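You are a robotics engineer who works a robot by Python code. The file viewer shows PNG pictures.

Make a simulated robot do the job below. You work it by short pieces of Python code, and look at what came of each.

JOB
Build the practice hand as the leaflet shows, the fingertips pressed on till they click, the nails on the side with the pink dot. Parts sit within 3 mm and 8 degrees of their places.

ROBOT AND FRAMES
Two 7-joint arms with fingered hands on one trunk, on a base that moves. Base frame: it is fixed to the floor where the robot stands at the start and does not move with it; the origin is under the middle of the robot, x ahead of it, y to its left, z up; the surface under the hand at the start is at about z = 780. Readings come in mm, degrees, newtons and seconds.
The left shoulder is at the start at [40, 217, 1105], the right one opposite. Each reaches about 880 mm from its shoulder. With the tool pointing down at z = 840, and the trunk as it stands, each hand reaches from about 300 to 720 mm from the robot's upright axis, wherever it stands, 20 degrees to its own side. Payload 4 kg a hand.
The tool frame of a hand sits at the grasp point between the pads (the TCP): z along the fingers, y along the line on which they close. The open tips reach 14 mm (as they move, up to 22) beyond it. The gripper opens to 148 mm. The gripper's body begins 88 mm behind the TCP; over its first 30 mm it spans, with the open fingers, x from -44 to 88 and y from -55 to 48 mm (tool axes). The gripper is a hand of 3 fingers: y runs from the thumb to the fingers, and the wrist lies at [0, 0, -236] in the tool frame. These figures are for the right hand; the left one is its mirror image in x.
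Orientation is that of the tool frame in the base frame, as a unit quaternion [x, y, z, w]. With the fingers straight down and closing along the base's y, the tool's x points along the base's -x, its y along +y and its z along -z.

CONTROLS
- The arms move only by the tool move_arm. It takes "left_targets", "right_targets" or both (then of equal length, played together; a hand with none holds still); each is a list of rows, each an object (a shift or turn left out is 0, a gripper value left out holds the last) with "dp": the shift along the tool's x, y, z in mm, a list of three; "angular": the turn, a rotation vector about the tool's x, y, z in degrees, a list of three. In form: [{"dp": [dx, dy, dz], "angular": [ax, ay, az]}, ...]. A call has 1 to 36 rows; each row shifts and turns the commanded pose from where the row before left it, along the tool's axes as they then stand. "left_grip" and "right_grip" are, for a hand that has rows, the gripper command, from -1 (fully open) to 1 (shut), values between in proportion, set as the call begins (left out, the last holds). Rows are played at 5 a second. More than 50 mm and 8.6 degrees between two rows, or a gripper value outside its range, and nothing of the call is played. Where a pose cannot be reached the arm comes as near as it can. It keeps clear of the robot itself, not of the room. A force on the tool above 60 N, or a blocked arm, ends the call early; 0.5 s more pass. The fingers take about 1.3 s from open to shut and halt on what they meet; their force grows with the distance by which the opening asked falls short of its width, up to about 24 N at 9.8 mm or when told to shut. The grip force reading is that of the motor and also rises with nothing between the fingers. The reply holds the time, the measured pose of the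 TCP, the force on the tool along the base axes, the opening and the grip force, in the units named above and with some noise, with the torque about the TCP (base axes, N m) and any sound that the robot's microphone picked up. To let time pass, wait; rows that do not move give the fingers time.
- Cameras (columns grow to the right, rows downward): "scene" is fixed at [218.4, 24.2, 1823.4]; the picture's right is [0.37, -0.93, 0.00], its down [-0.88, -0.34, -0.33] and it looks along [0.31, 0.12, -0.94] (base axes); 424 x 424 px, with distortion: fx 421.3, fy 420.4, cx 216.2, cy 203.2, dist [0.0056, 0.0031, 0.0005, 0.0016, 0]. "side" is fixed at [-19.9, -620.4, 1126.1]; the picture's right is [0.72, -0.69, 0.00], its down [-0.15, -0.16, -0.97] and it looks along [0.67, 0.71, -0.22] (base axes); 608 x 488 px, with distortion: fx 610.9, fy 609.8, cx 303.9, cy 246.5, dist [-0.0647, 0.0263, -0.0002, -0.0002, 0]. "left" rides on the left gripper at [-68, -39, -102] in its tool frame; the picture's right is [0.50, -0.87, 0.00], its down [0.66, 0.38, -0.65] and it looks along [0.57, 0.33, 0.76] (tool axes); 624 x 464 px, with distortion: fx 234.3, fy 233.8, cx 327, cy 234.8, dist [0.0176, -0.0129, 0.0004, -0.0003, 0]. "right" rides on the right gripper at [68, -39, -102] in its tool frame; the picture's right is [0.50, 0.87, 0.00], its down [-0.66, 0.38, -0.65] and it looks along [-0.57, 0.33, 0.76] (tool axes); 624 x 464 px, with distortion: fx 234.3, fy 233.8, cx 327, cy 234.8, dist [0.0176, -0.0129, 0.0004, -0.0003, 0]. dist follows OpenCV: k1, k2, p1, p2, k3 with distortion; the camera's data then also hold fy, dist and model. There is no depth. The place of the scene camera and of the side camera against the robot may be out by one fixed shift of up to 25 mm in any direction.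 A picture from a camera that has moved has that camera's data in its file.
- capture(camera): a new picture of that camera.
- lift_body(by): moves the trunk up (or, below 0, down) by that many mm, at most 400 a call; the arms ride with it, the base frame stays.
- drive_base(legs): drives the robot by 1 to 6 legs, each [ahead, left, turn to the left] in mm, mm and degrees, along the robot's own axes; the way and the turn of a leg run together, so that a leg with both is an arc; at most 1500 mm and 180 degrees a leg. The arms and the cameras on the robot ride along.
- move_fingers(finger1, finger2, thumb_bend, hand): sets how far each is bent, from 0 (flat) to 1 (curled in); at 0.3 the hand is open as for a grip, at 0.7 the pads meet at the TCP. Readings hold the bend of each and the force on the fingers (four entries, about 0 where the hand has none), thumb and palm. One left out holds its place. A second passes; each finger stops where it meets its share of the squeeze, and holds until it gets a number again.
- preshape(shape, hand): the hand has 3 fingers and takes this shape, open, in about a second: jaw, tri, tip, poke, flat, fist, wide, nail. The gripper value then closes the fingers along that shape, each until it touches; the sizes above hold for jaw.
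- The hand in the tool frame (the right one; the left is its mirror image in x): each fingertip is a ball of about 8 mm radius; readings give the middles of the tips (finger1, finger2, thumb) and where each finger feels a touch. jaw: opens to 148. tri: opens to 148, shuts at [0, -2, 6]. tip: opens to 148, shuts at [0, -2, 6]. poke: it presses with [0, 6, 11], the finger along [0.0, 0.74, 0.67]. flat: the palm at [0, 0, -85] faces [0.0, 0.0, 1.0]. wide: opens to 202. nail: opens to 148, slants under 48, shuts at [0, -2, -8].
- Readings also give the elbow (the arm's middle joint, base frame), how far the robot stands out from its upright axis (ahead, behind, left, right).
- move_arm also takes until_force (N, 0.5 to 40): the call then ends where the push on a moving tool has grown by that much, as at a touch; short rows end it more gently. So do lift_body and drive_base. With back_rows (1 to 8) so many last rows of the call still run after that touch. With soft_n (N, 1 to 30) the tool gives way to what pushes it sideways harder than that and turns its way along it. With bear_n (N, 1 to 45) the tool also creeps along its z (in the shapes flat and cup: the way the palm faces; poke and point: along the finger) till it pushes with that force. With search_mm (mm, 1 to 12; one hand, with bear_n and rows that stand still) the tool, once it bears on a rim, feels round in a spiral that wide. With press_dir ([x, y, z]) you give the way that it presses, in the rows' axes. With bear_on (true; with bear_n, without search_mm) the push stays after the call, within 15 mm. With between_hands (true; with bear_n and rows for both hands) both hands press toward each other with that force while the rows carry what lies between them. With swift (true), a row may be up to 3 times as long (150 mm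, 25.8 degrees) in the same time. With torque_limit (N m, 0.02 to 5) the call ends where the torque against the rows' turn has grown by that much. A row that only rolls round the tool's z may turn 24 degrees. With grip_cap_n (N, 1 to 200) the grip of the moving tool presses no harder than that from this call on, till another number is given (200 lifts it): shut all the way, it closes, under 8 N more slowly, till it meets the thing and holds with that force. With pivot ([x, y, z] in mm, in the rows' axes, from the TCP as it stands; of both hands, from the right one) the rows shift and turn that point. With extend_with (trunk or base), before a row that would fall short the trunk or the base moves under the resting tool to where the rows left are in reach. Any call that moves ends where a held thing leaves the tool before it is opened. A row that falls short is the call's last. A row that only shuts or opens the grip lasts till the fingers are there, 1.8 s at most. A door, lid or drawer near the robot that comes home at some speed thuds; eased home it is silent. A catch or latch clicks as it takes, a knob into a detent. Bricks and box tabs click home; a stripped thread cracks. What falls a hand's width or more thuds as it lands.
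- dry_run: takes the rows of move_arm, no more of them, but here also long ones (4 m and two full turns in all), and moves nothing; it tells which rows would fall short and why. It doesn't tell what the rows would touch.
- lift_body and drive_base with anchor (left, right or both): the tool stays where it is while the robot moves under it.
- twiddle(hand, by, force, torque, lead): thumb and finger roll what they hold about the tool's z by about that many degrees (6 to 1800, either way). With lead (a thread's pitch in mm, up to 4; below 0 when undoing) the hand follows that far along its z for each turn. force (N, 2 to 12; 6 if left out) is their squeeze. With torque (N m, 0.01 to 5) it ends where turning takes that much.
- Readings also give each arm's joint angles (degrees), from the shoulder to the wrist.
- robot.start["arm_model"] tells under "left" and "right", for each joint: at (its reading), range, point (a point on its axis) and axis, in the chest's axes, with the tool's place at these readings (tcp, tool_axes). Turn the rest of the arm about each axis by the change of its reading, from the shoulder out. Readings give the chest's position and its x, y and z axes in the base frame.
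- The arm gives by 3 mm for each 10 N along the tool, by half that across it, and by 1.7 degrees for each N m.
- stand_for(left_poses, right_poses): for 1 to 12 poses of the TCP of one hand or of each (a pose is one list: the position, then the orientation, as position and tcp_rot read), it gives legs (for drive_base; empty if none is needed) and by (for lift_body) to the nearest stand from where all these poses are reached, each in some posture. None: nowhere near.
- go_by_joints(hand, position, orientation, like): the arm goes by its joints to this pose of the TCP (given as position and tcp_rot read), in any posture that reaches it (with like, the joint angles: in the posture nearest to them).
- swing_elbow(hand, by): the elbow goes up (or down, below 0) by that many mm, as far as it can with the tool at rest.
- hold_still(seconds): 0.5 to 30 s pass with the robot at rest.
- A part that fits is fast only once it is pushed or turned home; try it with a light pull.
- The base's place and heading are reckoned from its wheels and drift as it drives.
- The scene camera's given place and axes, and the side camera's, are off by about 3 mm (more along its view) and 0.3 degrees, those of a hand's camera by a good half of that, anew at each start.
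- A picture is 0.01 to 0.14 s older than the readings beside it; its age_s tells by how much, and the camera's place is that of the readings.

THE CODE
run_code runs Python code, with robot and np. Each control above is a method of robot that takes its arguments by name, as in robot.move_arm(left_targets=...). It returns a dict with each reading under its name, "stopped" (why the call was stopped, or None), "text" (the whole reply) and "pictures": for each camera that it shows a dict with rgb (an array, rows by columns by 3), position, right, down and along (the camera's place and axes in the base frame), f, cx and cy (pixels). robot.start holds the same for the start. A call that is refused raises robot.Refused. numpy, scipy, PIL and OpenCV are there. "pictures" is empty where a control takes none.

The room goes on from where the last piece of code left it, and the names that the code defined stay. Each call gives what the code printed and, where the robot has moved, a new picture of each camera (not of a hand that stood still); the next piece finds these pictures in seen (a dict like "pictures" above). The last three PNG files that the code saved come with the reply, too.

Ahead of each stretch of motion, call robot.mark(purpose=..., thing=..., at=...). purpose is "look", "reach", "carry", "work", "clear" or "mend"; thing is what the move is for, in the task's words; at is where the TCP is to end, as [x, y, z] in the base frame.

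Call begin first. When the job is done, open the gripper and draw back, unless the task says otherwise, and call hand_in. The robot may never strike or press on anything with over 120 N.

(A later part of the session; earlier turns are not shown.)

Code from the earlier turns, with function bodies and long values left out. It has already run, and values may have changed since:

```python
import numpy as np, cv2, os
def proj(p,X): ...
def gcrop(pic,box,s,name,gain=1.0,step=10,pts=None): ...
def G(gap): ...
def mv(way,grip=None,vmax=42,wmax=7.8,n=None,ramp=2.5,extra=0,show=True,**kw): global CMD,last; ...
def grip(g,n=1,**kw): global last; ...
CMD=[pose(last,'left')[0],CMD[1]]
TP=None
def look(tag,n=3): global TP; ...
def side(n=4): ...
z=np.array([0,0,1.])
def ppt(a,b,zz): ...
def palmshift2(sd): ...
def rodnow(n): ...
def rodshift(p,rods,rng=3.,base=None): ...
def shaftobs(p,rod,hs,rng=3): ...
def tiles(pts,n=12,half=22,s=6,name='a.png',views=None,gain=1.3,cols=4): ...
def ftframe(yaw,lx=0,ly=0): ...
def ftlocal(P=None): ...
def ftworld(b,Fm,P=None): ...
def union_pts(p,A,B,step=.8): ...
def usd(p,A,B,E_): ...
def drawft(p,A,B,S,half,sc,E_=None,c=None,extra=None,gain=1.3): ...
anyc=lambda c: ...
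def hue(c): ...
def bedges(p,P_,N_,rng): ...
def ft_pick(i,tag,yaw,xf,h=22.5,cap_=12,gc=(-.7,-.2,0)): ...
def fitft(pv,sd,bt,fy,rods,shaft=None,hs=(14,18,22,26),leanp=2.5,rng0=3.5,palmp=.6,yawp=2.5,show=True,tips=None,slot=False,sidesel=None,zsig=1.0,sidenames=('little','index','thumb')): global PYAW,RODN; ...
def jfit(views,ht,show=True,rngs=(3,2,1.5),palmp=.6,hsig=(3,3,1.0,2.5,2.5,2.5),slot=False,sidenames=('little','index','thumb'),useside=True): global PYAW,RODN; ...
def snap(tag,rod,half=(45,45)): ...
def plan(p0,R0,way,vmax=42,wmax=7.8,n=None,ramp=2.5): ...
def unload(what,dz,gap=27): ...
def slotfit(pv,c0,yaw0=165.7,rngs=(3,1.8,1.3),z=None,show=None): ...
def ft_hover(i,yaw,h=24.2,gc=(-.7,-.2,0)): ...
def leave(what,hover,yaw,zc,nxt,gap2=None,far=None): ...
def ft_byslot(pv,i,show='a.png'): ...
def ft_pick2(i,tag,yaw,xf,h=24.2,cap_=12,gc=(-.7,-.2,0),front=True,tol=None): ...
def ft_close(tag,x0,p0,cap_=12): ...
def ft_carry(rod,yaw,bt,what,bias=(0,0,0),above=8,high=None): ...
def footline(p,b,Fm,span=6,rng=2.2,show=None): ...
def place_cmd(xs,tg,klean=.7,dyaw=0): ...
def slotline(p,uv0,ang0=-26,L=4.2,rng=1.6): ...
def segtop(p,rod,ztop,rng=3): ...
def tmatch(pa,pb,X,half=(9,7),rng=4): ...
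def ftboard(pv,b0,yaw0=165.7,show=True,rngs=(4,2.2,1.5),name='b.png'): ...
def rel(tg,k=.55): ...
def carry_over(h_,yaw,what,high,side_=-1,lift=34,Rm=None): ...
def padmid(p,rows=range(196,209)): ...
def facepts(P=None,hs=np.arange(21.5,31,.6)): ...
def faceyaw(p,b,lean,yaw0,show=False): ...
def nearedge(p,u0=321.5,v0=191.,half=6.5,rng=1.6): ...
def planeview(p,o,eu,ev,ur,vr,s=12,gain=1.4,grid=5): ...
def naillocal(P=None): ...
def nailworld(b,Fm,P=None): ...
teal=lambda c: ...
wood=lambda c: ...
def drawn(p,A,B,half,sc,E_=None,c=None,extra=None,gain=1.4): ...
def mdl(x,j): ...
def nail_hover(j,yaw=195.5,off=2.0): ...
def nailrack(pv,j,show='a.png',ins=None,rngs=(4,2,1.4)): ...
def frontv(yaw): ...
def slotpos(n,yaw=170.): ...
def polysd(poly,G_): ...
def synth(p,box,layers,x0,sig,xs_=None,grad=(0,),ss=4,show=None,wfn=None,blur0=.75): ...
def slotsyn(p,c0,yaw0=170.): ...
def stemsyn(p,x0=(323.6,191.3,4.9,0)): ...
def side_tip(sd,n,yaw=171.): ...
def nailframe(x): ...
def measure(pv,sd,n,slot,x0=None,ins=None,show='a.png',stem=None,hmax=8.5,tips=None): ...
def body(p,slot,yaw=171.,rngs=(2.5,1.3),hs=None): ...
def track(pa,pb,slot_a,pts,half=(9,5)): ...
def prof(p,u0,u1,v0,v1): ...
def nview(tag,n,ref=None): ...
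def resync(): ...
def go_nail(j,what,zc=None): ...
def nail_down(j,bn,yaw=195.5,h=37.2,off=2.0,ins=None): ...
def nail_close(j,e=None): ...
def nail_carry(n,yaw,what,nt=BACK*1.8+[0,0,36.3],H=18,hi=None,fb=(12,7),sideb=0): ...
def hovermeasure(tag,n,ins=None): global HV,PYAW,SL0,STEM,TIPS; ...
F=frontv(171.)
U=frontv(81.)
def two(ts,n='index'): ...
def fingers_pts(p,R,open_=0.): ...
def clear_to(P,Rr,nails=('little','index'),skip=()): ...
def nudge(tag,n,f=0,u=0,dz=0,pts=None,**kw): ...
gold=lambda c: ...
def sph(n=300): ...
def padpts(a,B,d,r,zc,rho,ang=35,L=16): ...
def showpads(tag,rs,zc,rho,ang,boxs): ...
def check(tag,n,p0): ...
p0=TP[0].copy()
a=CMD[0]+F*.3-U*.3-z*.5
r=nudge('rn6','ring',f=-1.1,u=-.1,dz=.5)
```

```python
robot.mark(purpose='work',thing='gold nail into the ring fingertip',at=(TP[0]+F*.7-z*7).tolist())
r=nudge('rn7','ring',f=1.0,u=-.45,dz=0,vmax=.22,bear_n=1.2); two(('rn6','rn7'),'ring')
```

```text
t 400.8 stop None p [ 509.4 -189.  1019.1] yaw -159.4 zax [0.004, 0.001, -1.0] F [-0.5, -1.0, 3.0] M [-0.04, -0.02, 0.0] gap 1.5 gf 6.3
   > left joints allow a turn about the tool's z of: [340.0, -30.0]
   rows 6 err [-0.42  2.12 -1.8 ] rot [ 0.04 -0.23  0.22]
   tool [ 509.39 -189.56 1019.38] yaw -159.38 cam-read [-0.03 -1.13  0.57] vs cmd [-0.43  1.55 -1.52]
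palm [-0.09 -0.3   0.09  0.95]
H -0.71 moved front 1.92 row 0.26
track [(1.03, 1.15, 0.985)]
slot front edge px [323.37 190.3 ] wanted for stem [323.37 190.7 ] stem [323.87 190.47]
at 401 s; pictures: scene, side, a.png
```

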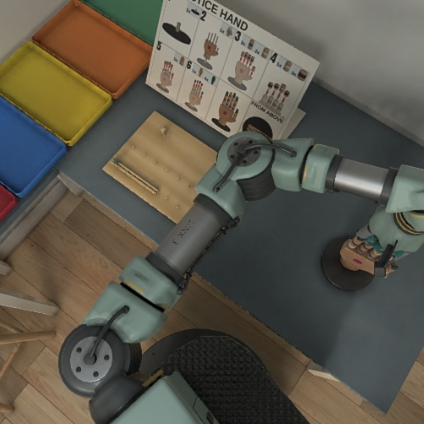

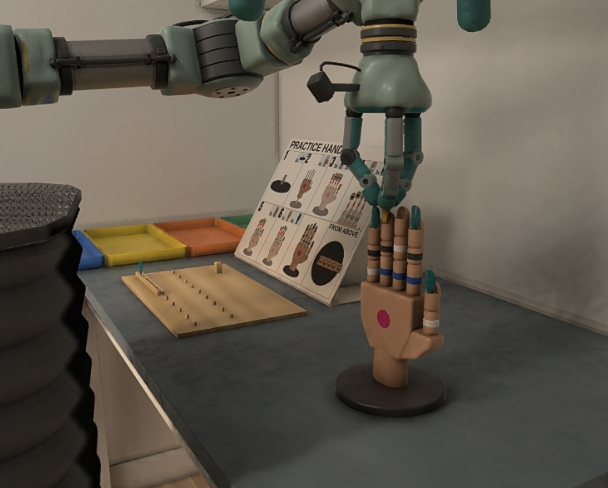

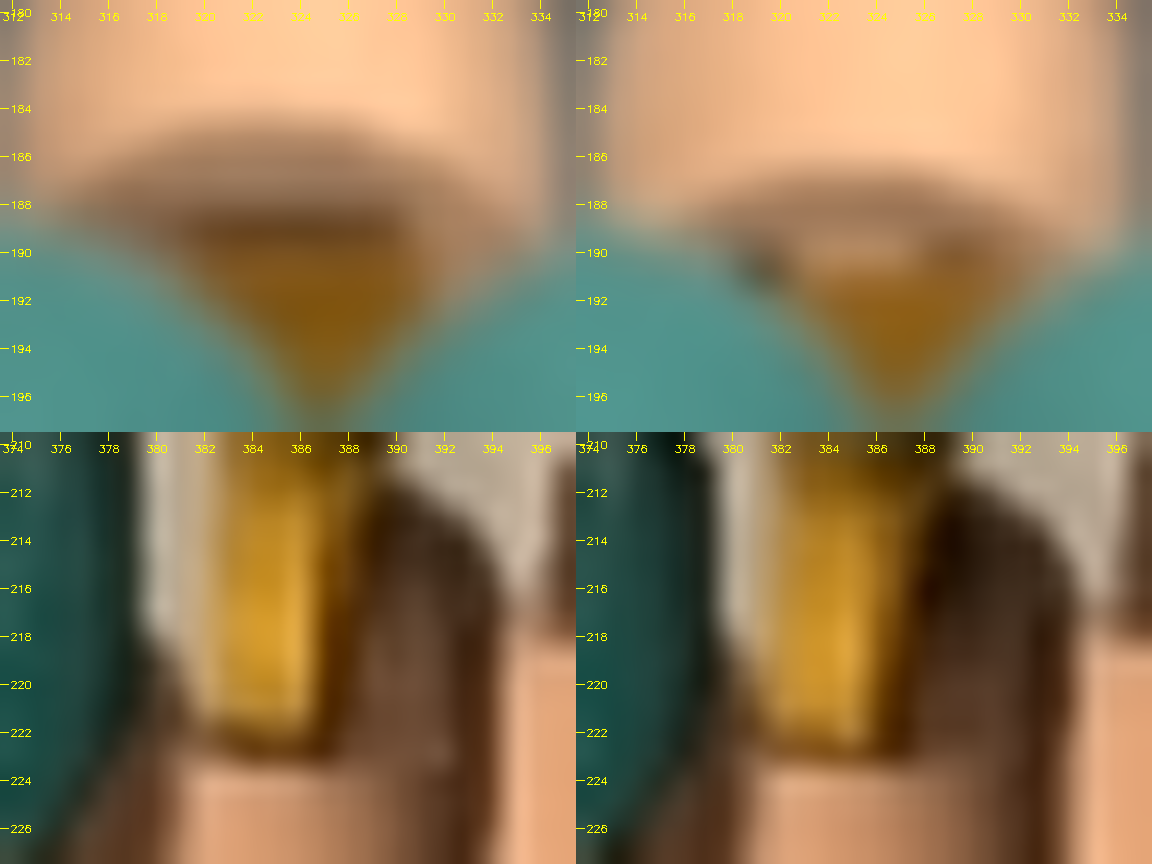

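```python
robot.mark(purpose='mend',thing='gold nail into the ring fingertip',at=(TP[0]-U*.7+z*.7).tolist())
r=nudge('rn8','ring',f=0,u=-.7,dz=.8); two(('rn7','rn8'),'ring')
```

```text
t 401.3 stop None p [ 509.7 -189.5 1019.2] yaw -159.4 zax [0.004, 0.003, -1.0] F [0.1, 0.0, 1.7] M [-0.03, 0.02, 0.01] gap 1.4 gf 6.0
   > left joints allow a turn about the tool's z of: [340.0, -30.0]
   rows 2 err [-0.01  2.31 -2.5 ] rot [ 0.15 -0.21  0.22]
   tool [ 509.76 -190.03 1019.51] yaw -159.37 cam-read [ 0.11 -1.06  0.61] vs cmd [ 0.05  1.78 -2.19]
palm [-0.06 -0.27  0.08  1.15]
H -0.59 moved front -0.44 row -0.40
track [(0.87, 1.07, 0.979)]
slot front edge px [323.78 189.88] wanted for stem [323.78 190.27] stem [323.87 190.47]
at 401 s; pictures: scene, side, a.png
```

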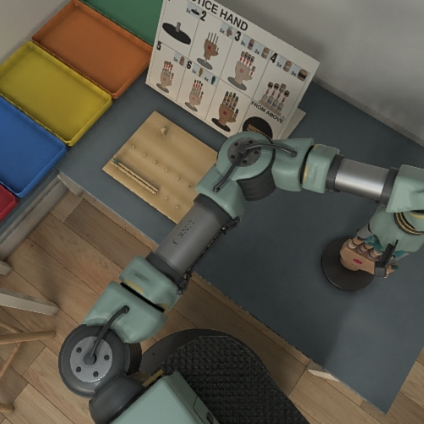

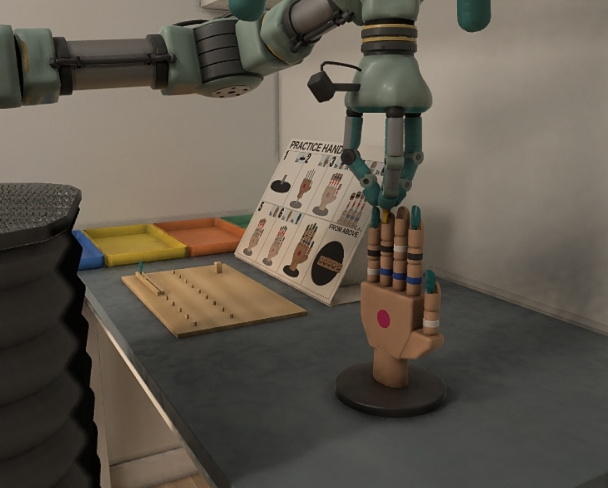

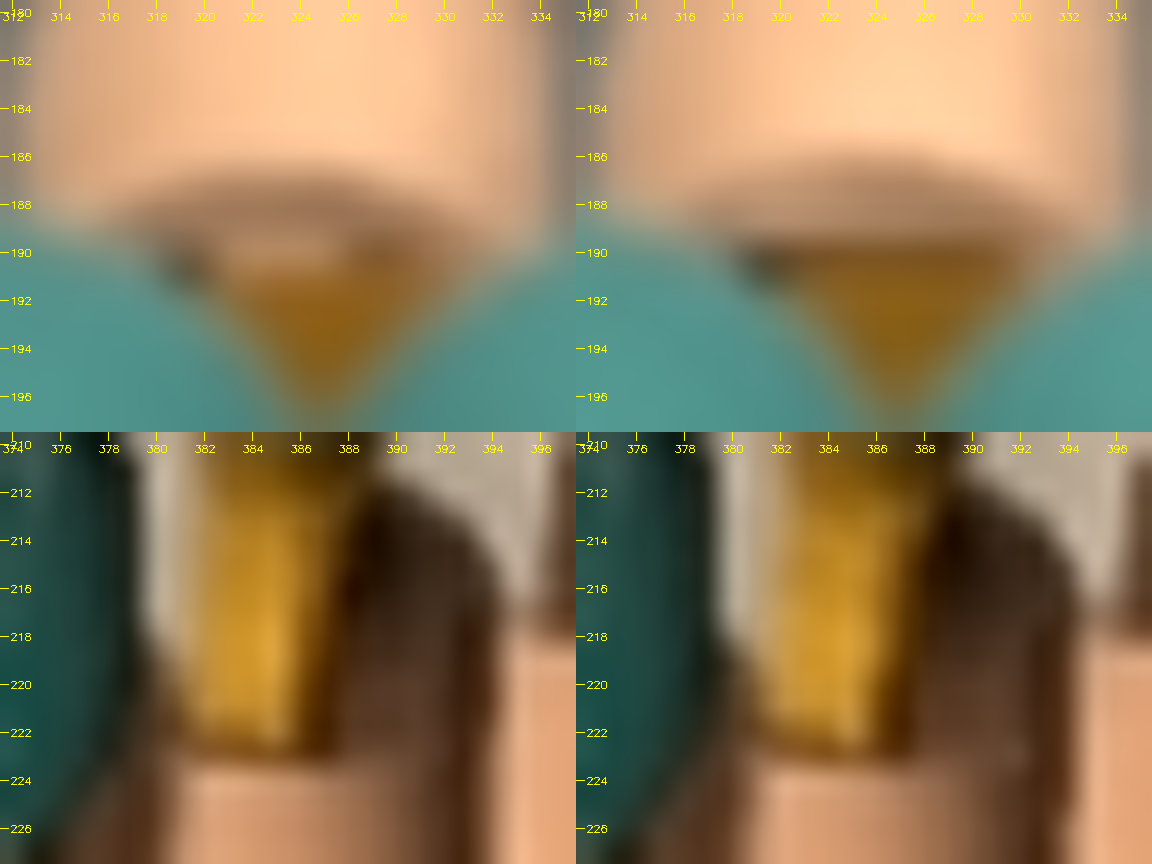

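```python
r=nudge('rn9','ring',f=0,u=-.3,dz=.8); two(('rn8','rn9'),'ring')
```

```text
t 401.9 stop None p [ 509.9 -191.8 1019.8] yaw -159.4 zax [0.004, 0.003, -1.0] F [-0.2, 0.6, 0.8] M [0.06, -0.03, 0.02] gap 1.3 gf 6.2
   > left joints allow a turn about the tool's z of: [340.0, -30.0]
   rows 2 err [ 0.24  0.3  -2.7 ] rot [ 0.15 -0.21  0.22]
   tool [ 510.3  -191.37 1019.94] yaw -159.38 cam-read [0.79 0.87 0.28] vs cmd [ 0.64  0.74 -2.56]
palm [ 0.04 -0.18  0.05  1.23]
H -0.15 moved front -0.74 row -1.24
track [(0.08, 0.38, 0.984)]
slot front edge px [324.56 189.62] wanted for stem [324.57 190.01] stem [323.87 190.47]
at 402 s; pictures: scene, side, a.png
```

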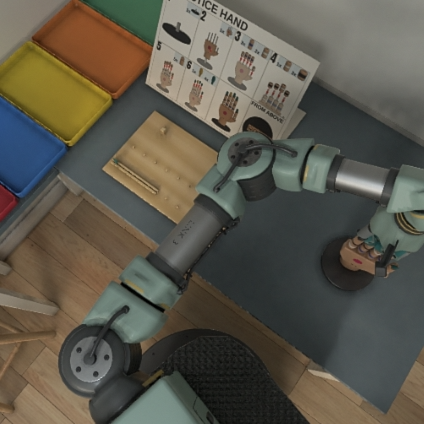

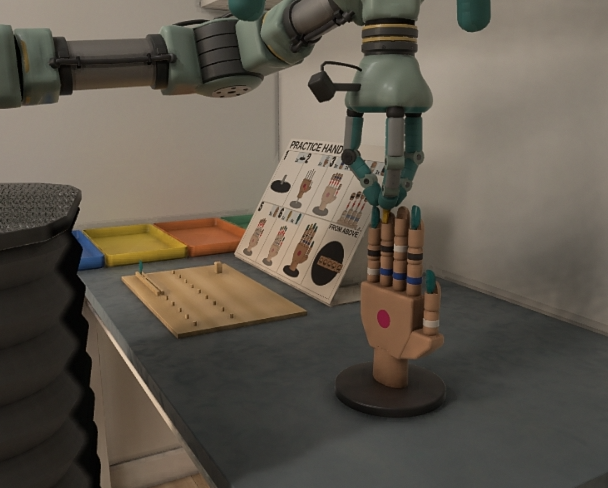

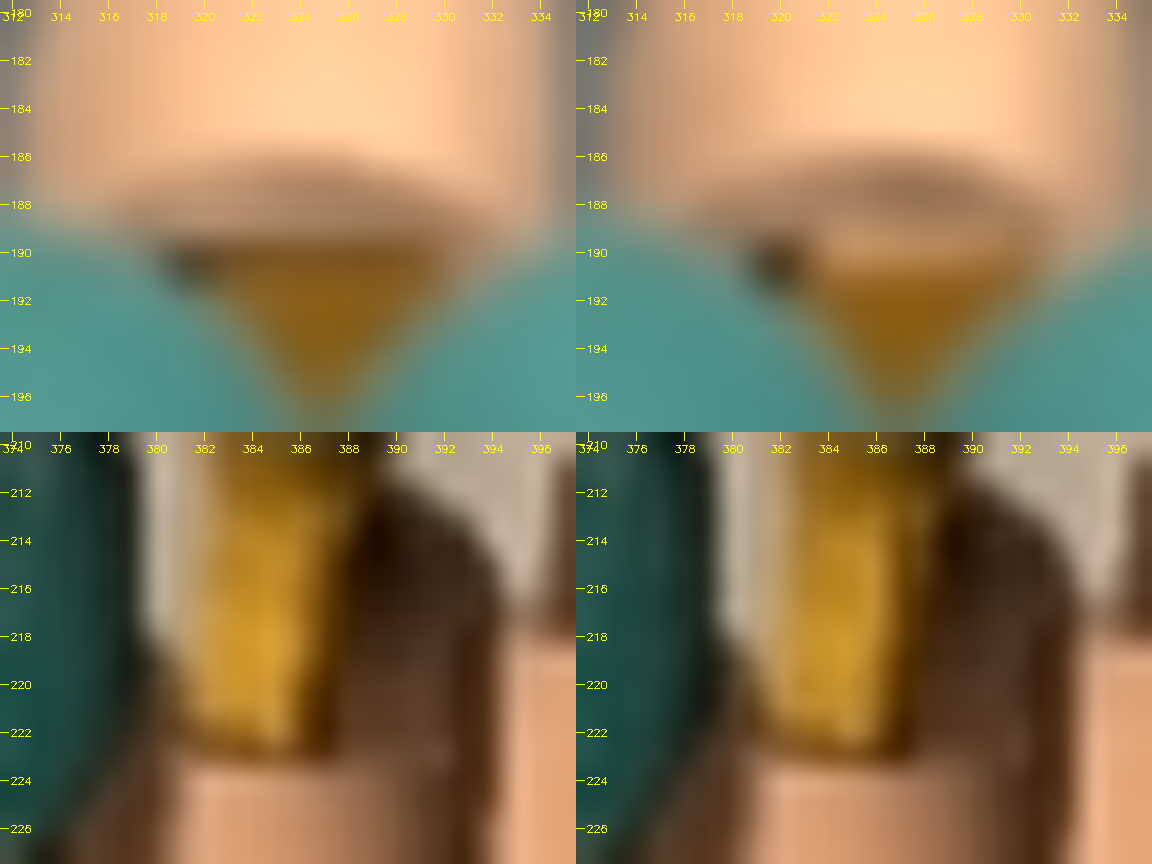

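```python
r=nudge('rn10','ring',f=0,u=-.2,dz=.7); two(('rn9','rn10'),'ring')
```

```text
t 402.4 stop None p [ 509.7 -189.6 1020.2] yaw -159.4 zax [0.004, 0.003, -1.0] F [0.0, -0.7, 0.4] M [0.01, 0.04, 0.01] gap 1.2 gf 6.1
   > left joints allow a turn about the tool's z of: [340.0, -30.0]
   rows 1 err [ 0.07  2.7  -3.  ] rot [ 0.15 -0.21  0.22]
   tool [ 509.39 -190.58 1020.78] yaw -159.38 cam-read [-0.63 -1.96  1.16] vs cmd [-0.24  1.72 -2.42]
palm [ 0.04 -0.2   0.05  1.19]
H 0.68 moved front 1.02 row 0.63
track [(-0.17, 1.29, 0.99)]
slot front edge px [325.03 190.6 ] wanted for stem [325.03 191.51] stem [323.87 190.47]
at 402 s; pictures: scene, side, a.png
```

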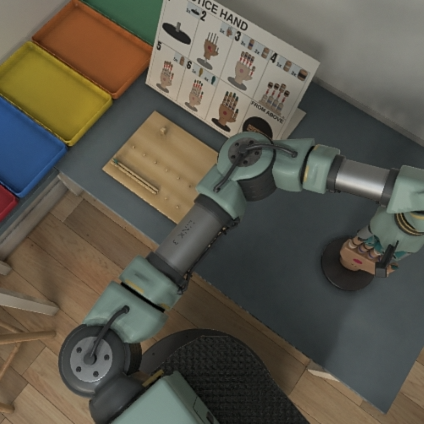

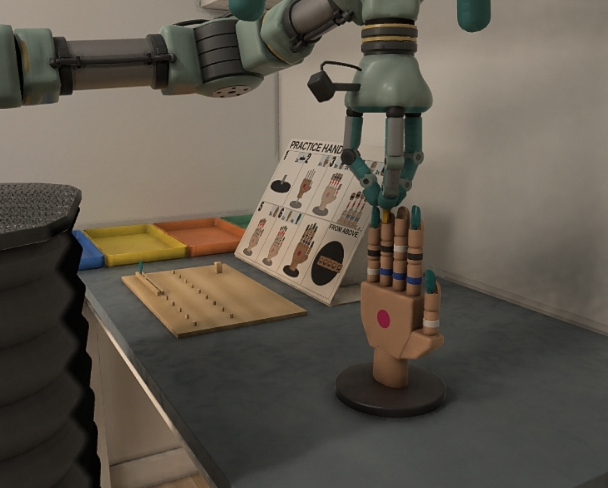

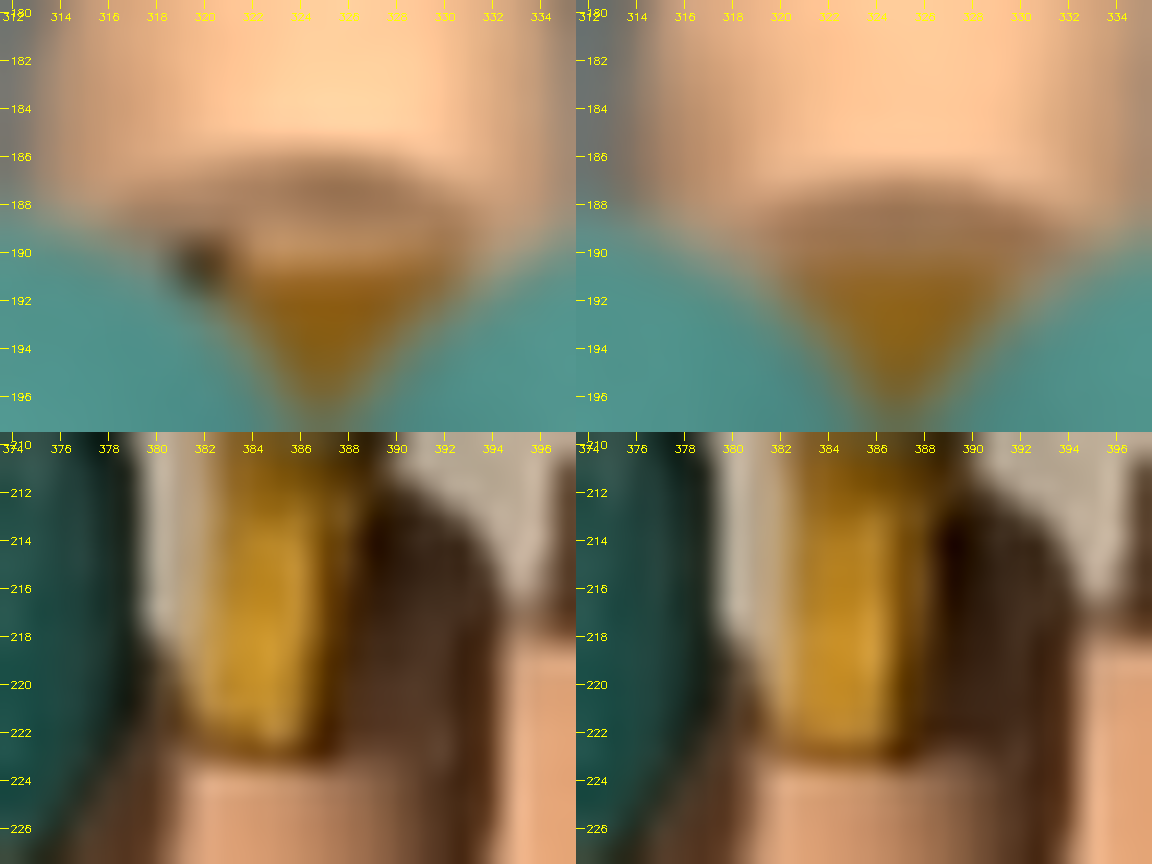

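```python
robot.mark(purpose='work',thing='gold nail into the ring fingertip',at=(TP[0]-z*7.5).tolist())
p0=TP[0].copy(); a=CMD[0]-F*.15-z*.8
r=mv([(a,CMD[1]),(a-z*7.2,CMD[1])],vmax=1.3,ramp=1.5,until_force=1.8)
check('rn11','ring',p0); print(r['left_finger forces'])
```

```text
t 404.6 stop stopped in row 8 (left hand): the force on the tool changed by as much as was asked; the commanded pose now lies on the row's line, as far along as the tool got p [ 509.1 -191.8 1012.6] yaw -159.4 zax [0.004, 0.003, -1.0] F [1.0, -0.5, 1.5] M [0.02, -0.01, 0.05] gap 1.2 gf 6.1
   > left joints allow a turn about the tool's z of: [340.0, -30.0]
   > stopped in row 8 (left hand): the force on the tool changed by as much as was asked; the commanded pose now lies on the row's line, as far along as the tool got
   rows 8 err [-0.68  0.53 -2.6 ] rot [ 0.15 -0.21  0.22]
   tool [ 509.25 -191.24 1012.93] yaw -159.34 cam-read [0.3  1.12 0.67] vs cmd [0.15 0.56 0.33]
palm [ 0.03 -0.24  0.04  0.99]
H -7.16 moved front 0.03 row -0.67
track [(1.64, 0.97, 0.981)]
slot front edge px [325.49 194.46] wanted for stem [325.49 194.86] stem [323.87 190.47]
[5.3, 8.2, 0.1, 0.0, 3.4, 0.0]
at 405 s; pictures: scene, left, side, a.png
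```

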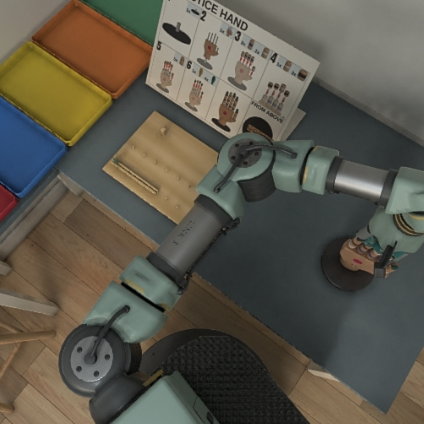

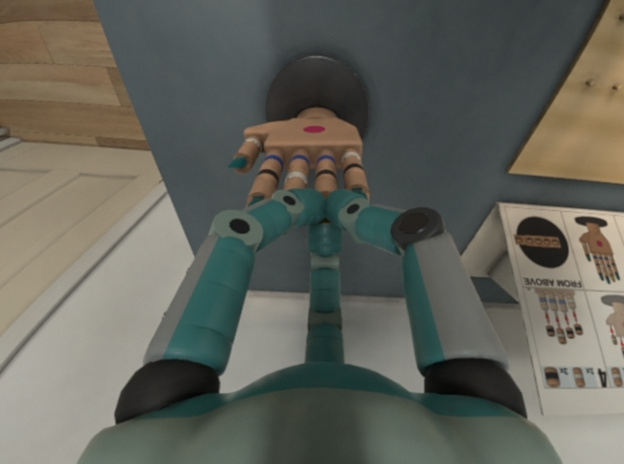

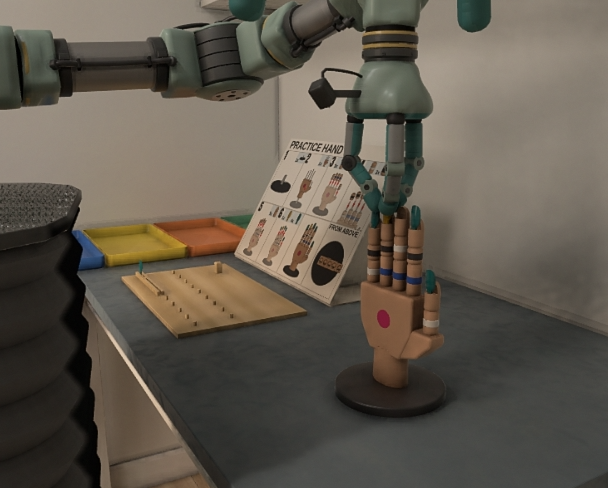

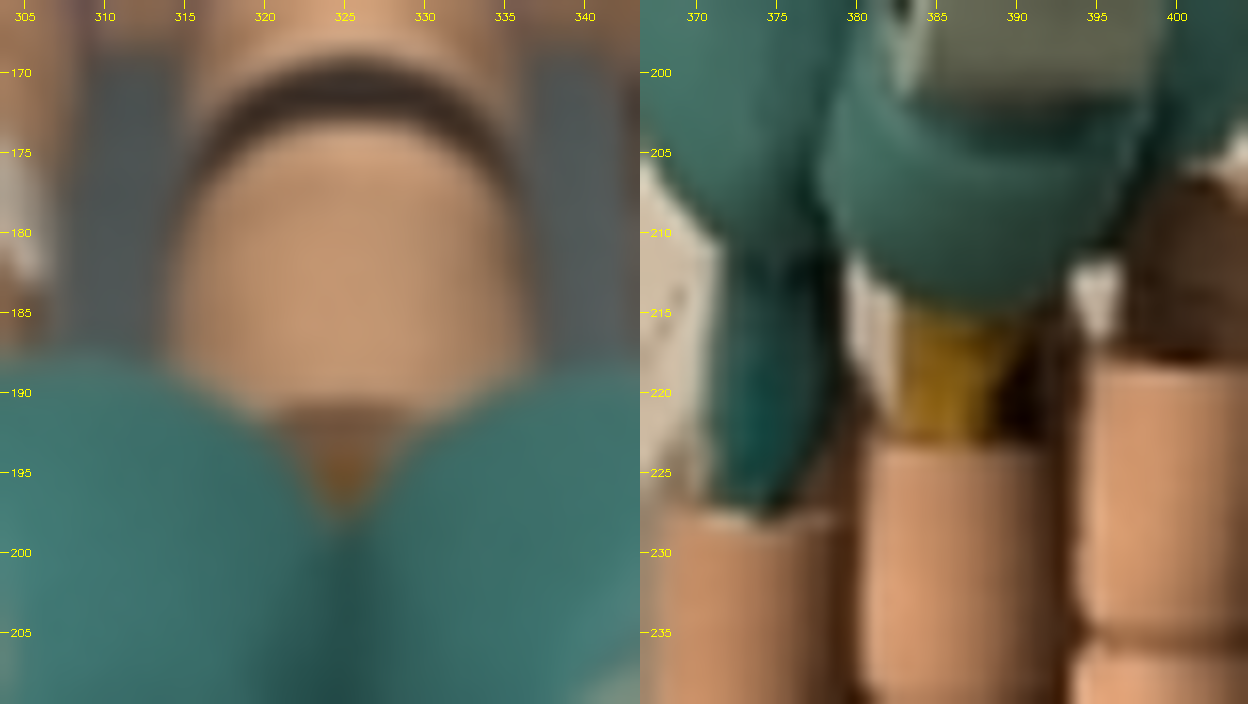

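```python
robot.mark(purpose='clear',thing='gold nail on the ring finger',at=(TP[0]+z*26).tolist())
r=grip(G(21))
pv,sd=nview('rn12','ring')
```

```text
t 405.7 stop None p [ 508.9 -191.7 1012.2] yaw -159.4 zax [0.002, 0.002, -1.0] F [-0.2, 0.2, -0.4] M [0.0, 0.02, 0.04] gap 21.2 gf 0.0
   > left joints allow a turn about the tool's z of: [340.0, -30.0]
   tips [[-15.9, 9.7, 5.7], [16.0, 8.7, 6.1], [0.0, -18.1, 6.0]] ff [0.1, 0.0, 0.0, 0.1, 0.0, 0.0]
   tool [ 509.03 -191.19 1012.52] yaw -159.34 cam-read [0.27 1.02 0.64] vs cmd [-0.07  0.61 -0.08]
palm [-0.01 -0.21  0.07  1.23]
at 406 s; pictures: scene, left, side, a.png
```

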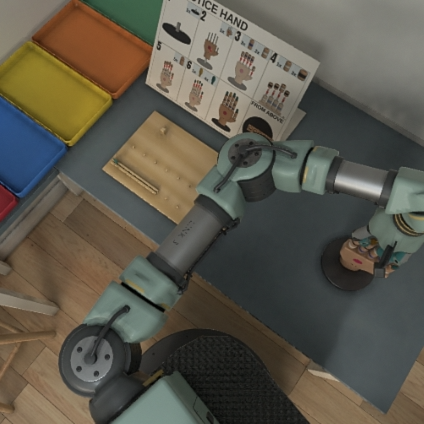

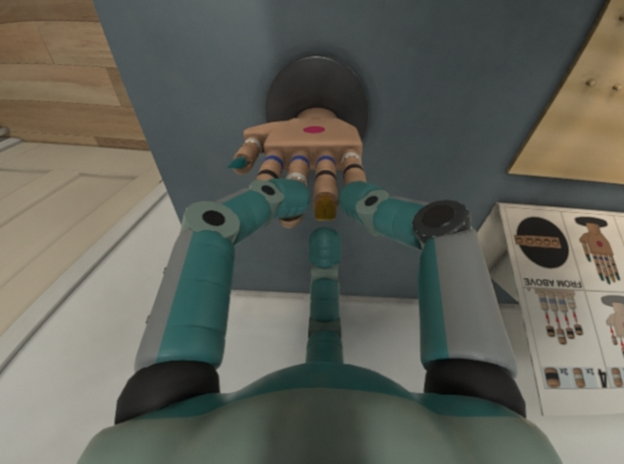

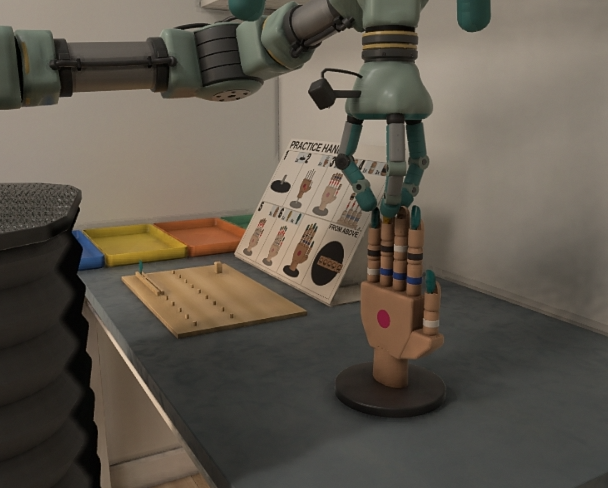

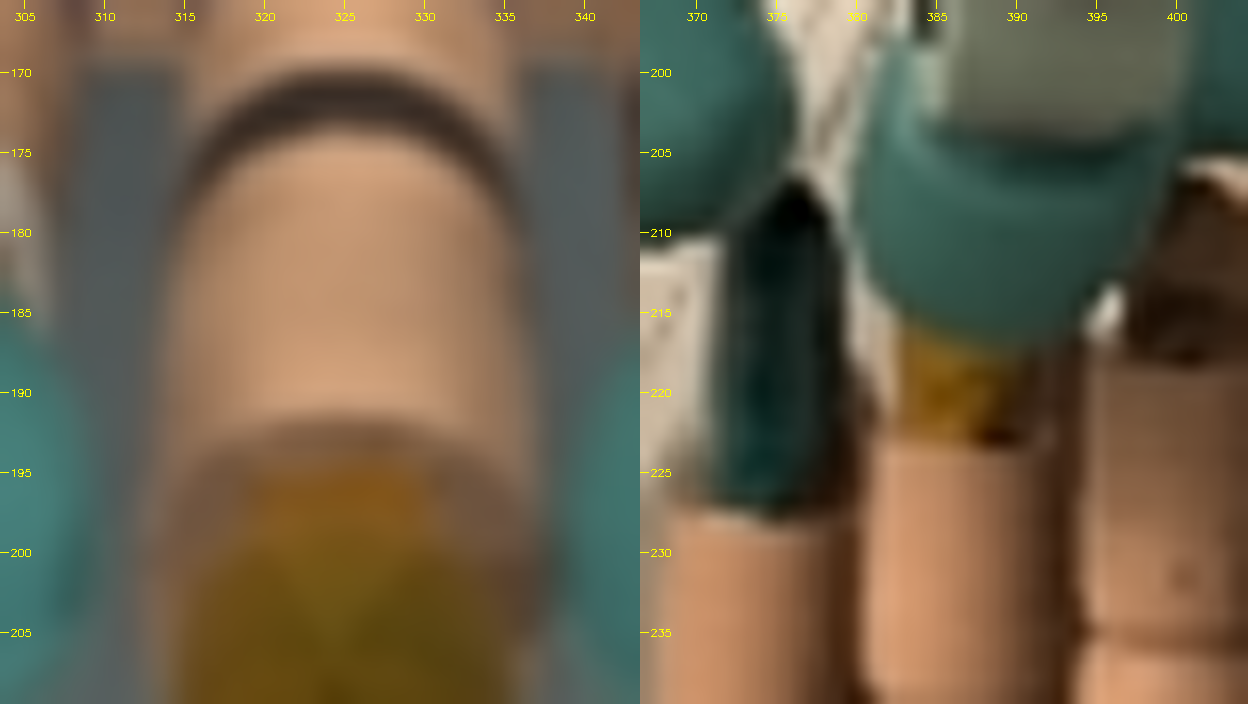

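```python
r=go_nail(4,'teal nail for the middle finger',zc=1041)
pv=look('n4_hover',8); bn=nailrack(pv,4)
sd=side(12); print('palm',palmshift2(sd)[1]); c=proj(sd,slotpos('middle')).astype(int)
pts=[proj(sd,slotpos(n)+z*h) for n in('little','index','ring') for h in(0,25.5)]
gcrop(sd,(c[0]-35,c[1]-25,c[0]+35,c[1]+25),14,'b.png',1.6,step=5,pts=np.array(pts));
```

```text
t 410.9 stop None p [538.1 440.6 851.4] yaw -164.5 zax [0.004, 0.003, -1.0] F [-0.1, 0.2, 0.1] M [-0.01, 0.01, 0.02] gap 21.1 gf 0.1
   > left joints allow a turn about the tool's z of: [270.0, -70.0]
   rows 19 err [ 0.66 -0.17  3.9 ] rot [ 0.14 -0.21  0.01]
   tool [538.49 440.22 851.97] yaw -164.43 cam-read [ 0.77 -0.77  1.14] vs cmd [ 1.05 -0.55  4.47]
nail 4 shift u,n [0.14 0.56] n 63 cost 11.8
palm [ 0.02 -0.32  0.06  1.14]
at 411 s; pictures: scene, left, side, a.png, b.png
```

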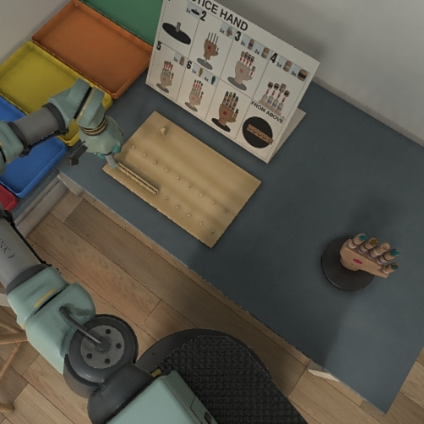

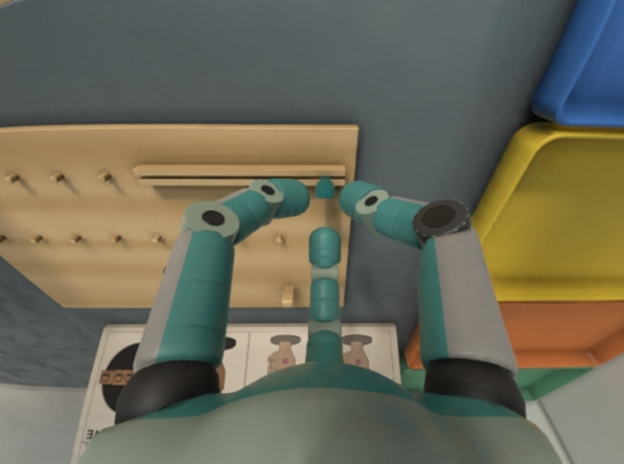

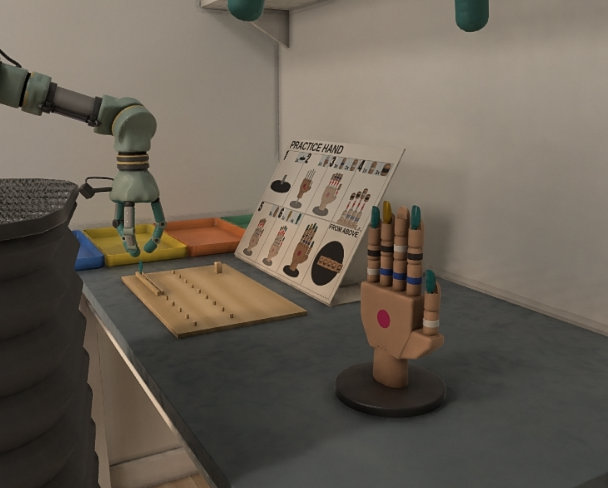

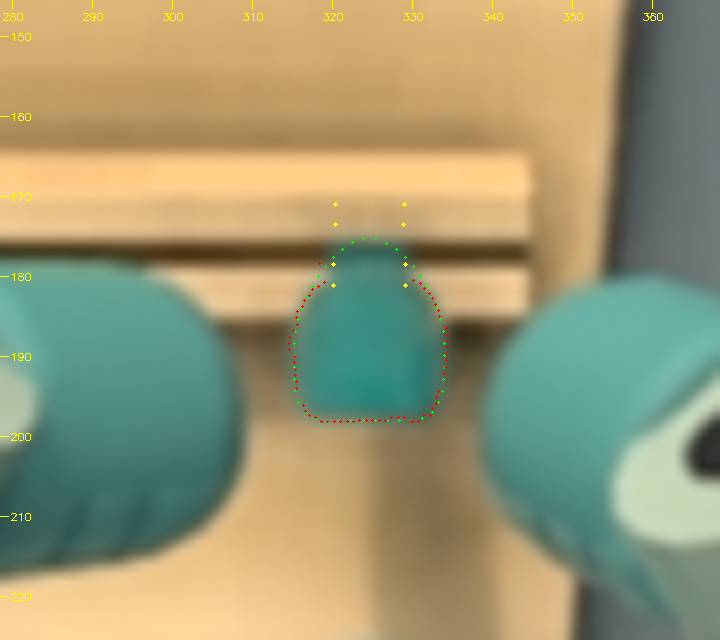

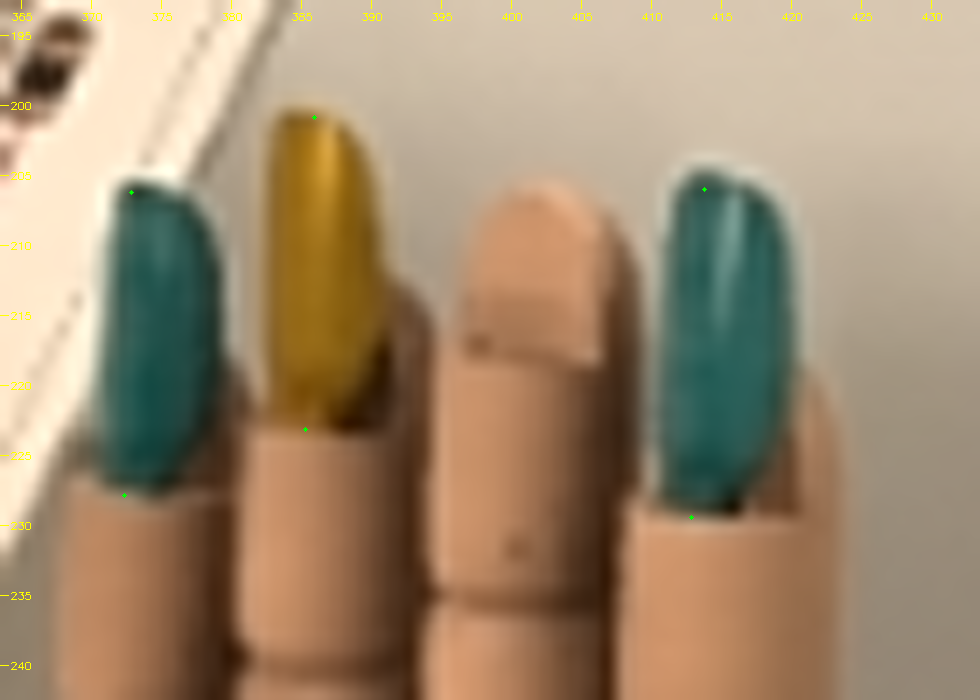

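```python
robot.mark(purpose='reach',thing='teal nail for the middle finger',at=(bn+[0,0,37.2]).tolist())
b,e=nail_down(4,bn); print(e)
```

```text
t 413.1 stop None p [536.8 440.5 823.6] yaw -164.5 zax [0.004, 0.003, -1.0] F [-1.1, 0.2, 0.2] M [0.01, 0.0, 0.0] gap 21.1 gf 0.0
   > left joints allow a turn about the tool's z of: [270.0, -60.0]
   rows 9 err [-0.48 -0.65  2.33] rot [ 0.14 -0.21  0.01]
   tool [536.76 440.13 823.64] yaw -164.39 cam-read [-0.09 -0.74  0.08] vs cmd [-0.53 -1.02  2.37]
nail 4 shift u,n [-0.21 -1.91] n 64 cost 20.2
nail rel. TCP: along row 0.58 back 0.59 down 36.44
[ 0.28 -1.61 -0.86]
at 413 s; pictures: scene, left, side, a.png
```

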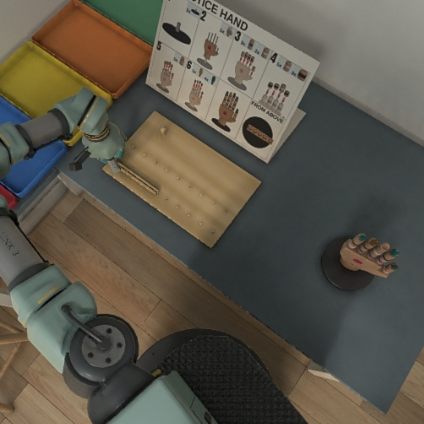

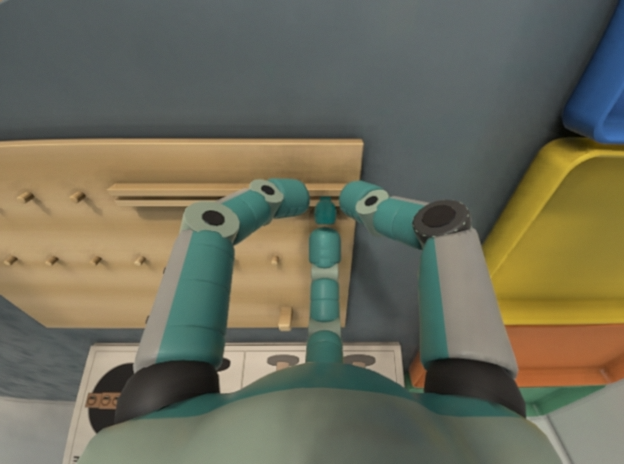

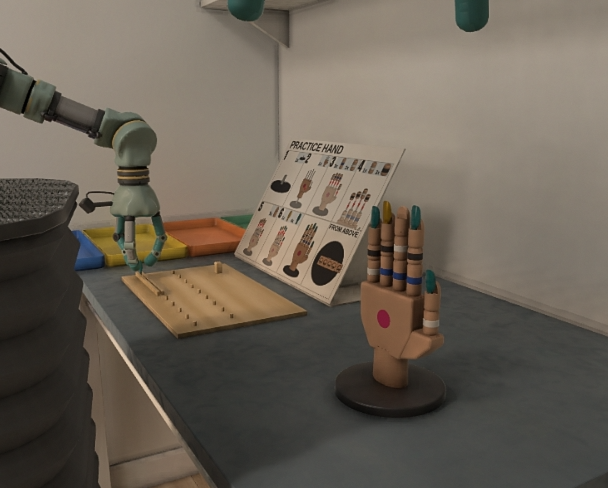

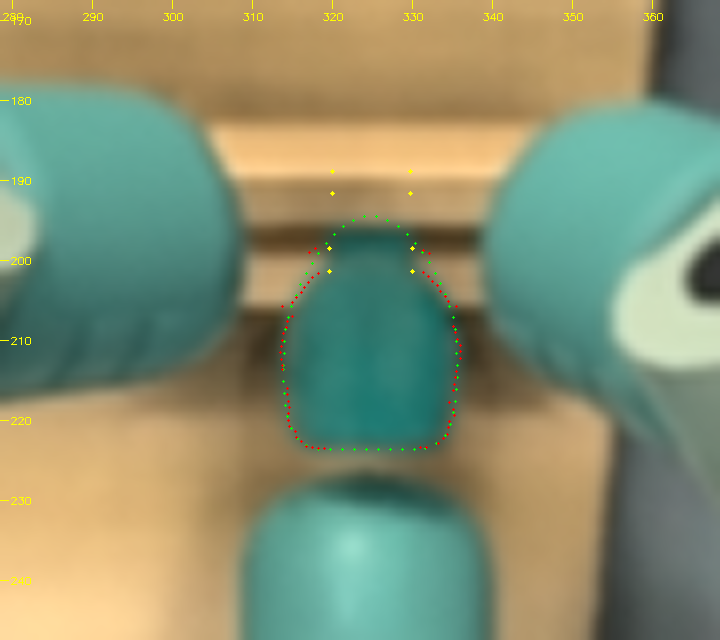

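```python
r=nail_close(4,np.array([0.5,-0.7,-0.3]))
```

```text
t 414.8 stop None p [536.5 440.7 823.8] yaw -164.5 zax [0.004, 0.003, -1.0] F [0.3, -0.2, 0.2] M [0.02, -0.02, -0.02] gap 1.3 gf 5.6
   > left joints allow a turn about the tool's z of: [270.0, -60.0]
   rows 5 err [-0.23 -1.11  2.23] rot [ 0.14 -0.21  0.01]
[[-5.9, 2.8, 6.3], [8.9, 4.5, 6.5], [0.0, -8.1, 5.7]] [5.5, 5.6, 0.0, 0.0, 4.6, 0.0]
[[-0.6, 1.7, 6.5], [3.1, 2.4, 7.5], [1.3, -2.0, 5.1]]
   tool [536.59 440.63 824.24] yaw -164.41 cam-read [ 0.19 -0.14  0.88] vs cmd [-0.14 -1.18  2.67]
at 415 s; pictures: scene, left, side, a.png
```

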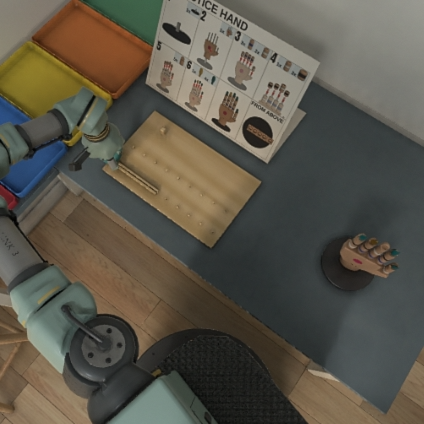

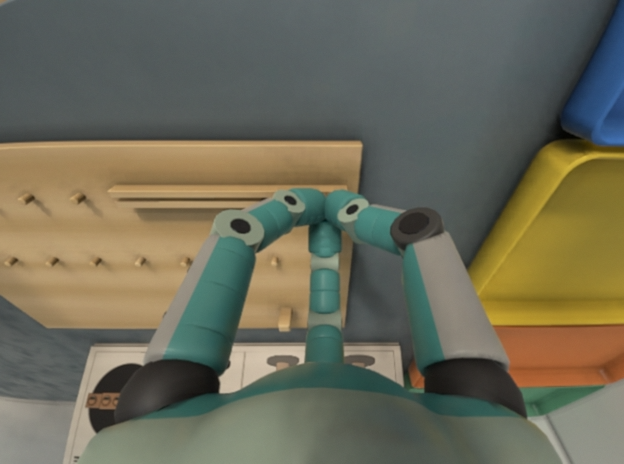

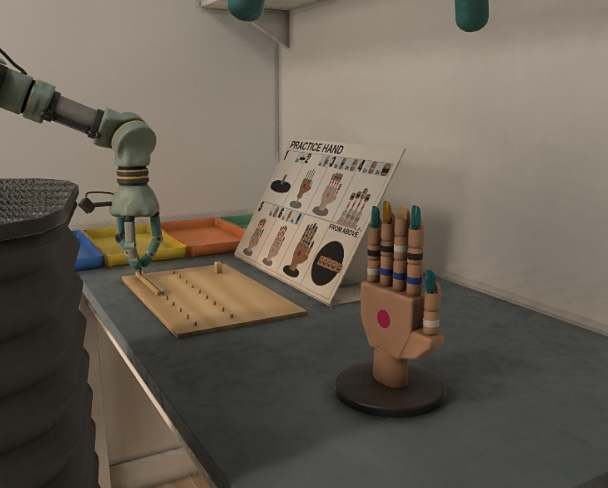

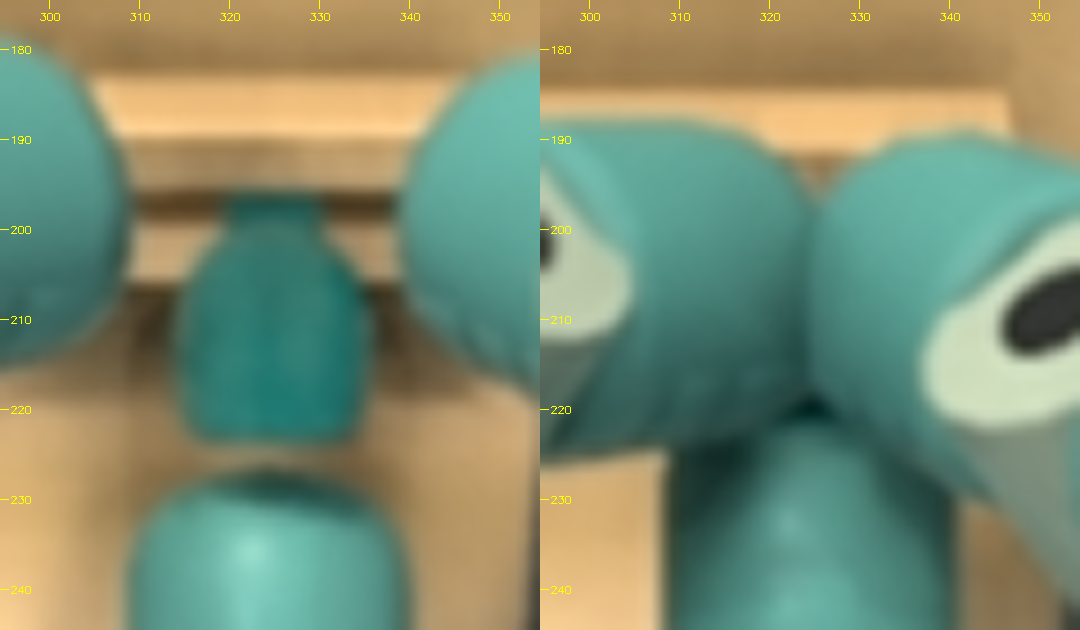

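```python
r=nail_carry('middle',200.8,'teal nail for the middle finger',H=21.5)
pv,sd,xn=hovermeasure('mn1','middle')
```

```text
t 420.4 stop None p [ 505.2 -211.8 1048.7] yaw -159.3 zax [0.006, -0.001, -1.0] F [-0.5, -0.2, -0.3] M [0.01, -0.01, -0.04] gap 1.8 gf 5.8
   > left joints allow a turn about the tool's z of: [330.0, -30.0]
   rows 22 err [-0.09 -0.59 -2.3 ] rot [-0.05 -0.36 -0.07]
   tool [ 504.94 -211.45 1049.33] yaw -159.25 cam-read [-0.52  0.71  1.26] vs cmd [-0.35 -0.24 -1.67]
slot d front 0.39 row -0.66 yaw,w,t,blur [171.74   7.32   2.9    0.84] rms 2.0 body [ 0.04 -0.09 33.   65.  ]
stem [324.89 190.81   5.22  -0.03] 2.6270499349444334
tip from slot: front 0.97 row 0.89 up 21.19 | lean front -1.7 row -0.5 yaw 172.5 grow 0.13| side tip offs [ 0.22 -0.1 ] 54 n 54 cost 3.6 stem px [324.89 190.81   5.22  -0.03] tip in tool [ 1.16  0.07 34.95]
at 420 s; pictures: scene, left, side, b.png, a.png
```

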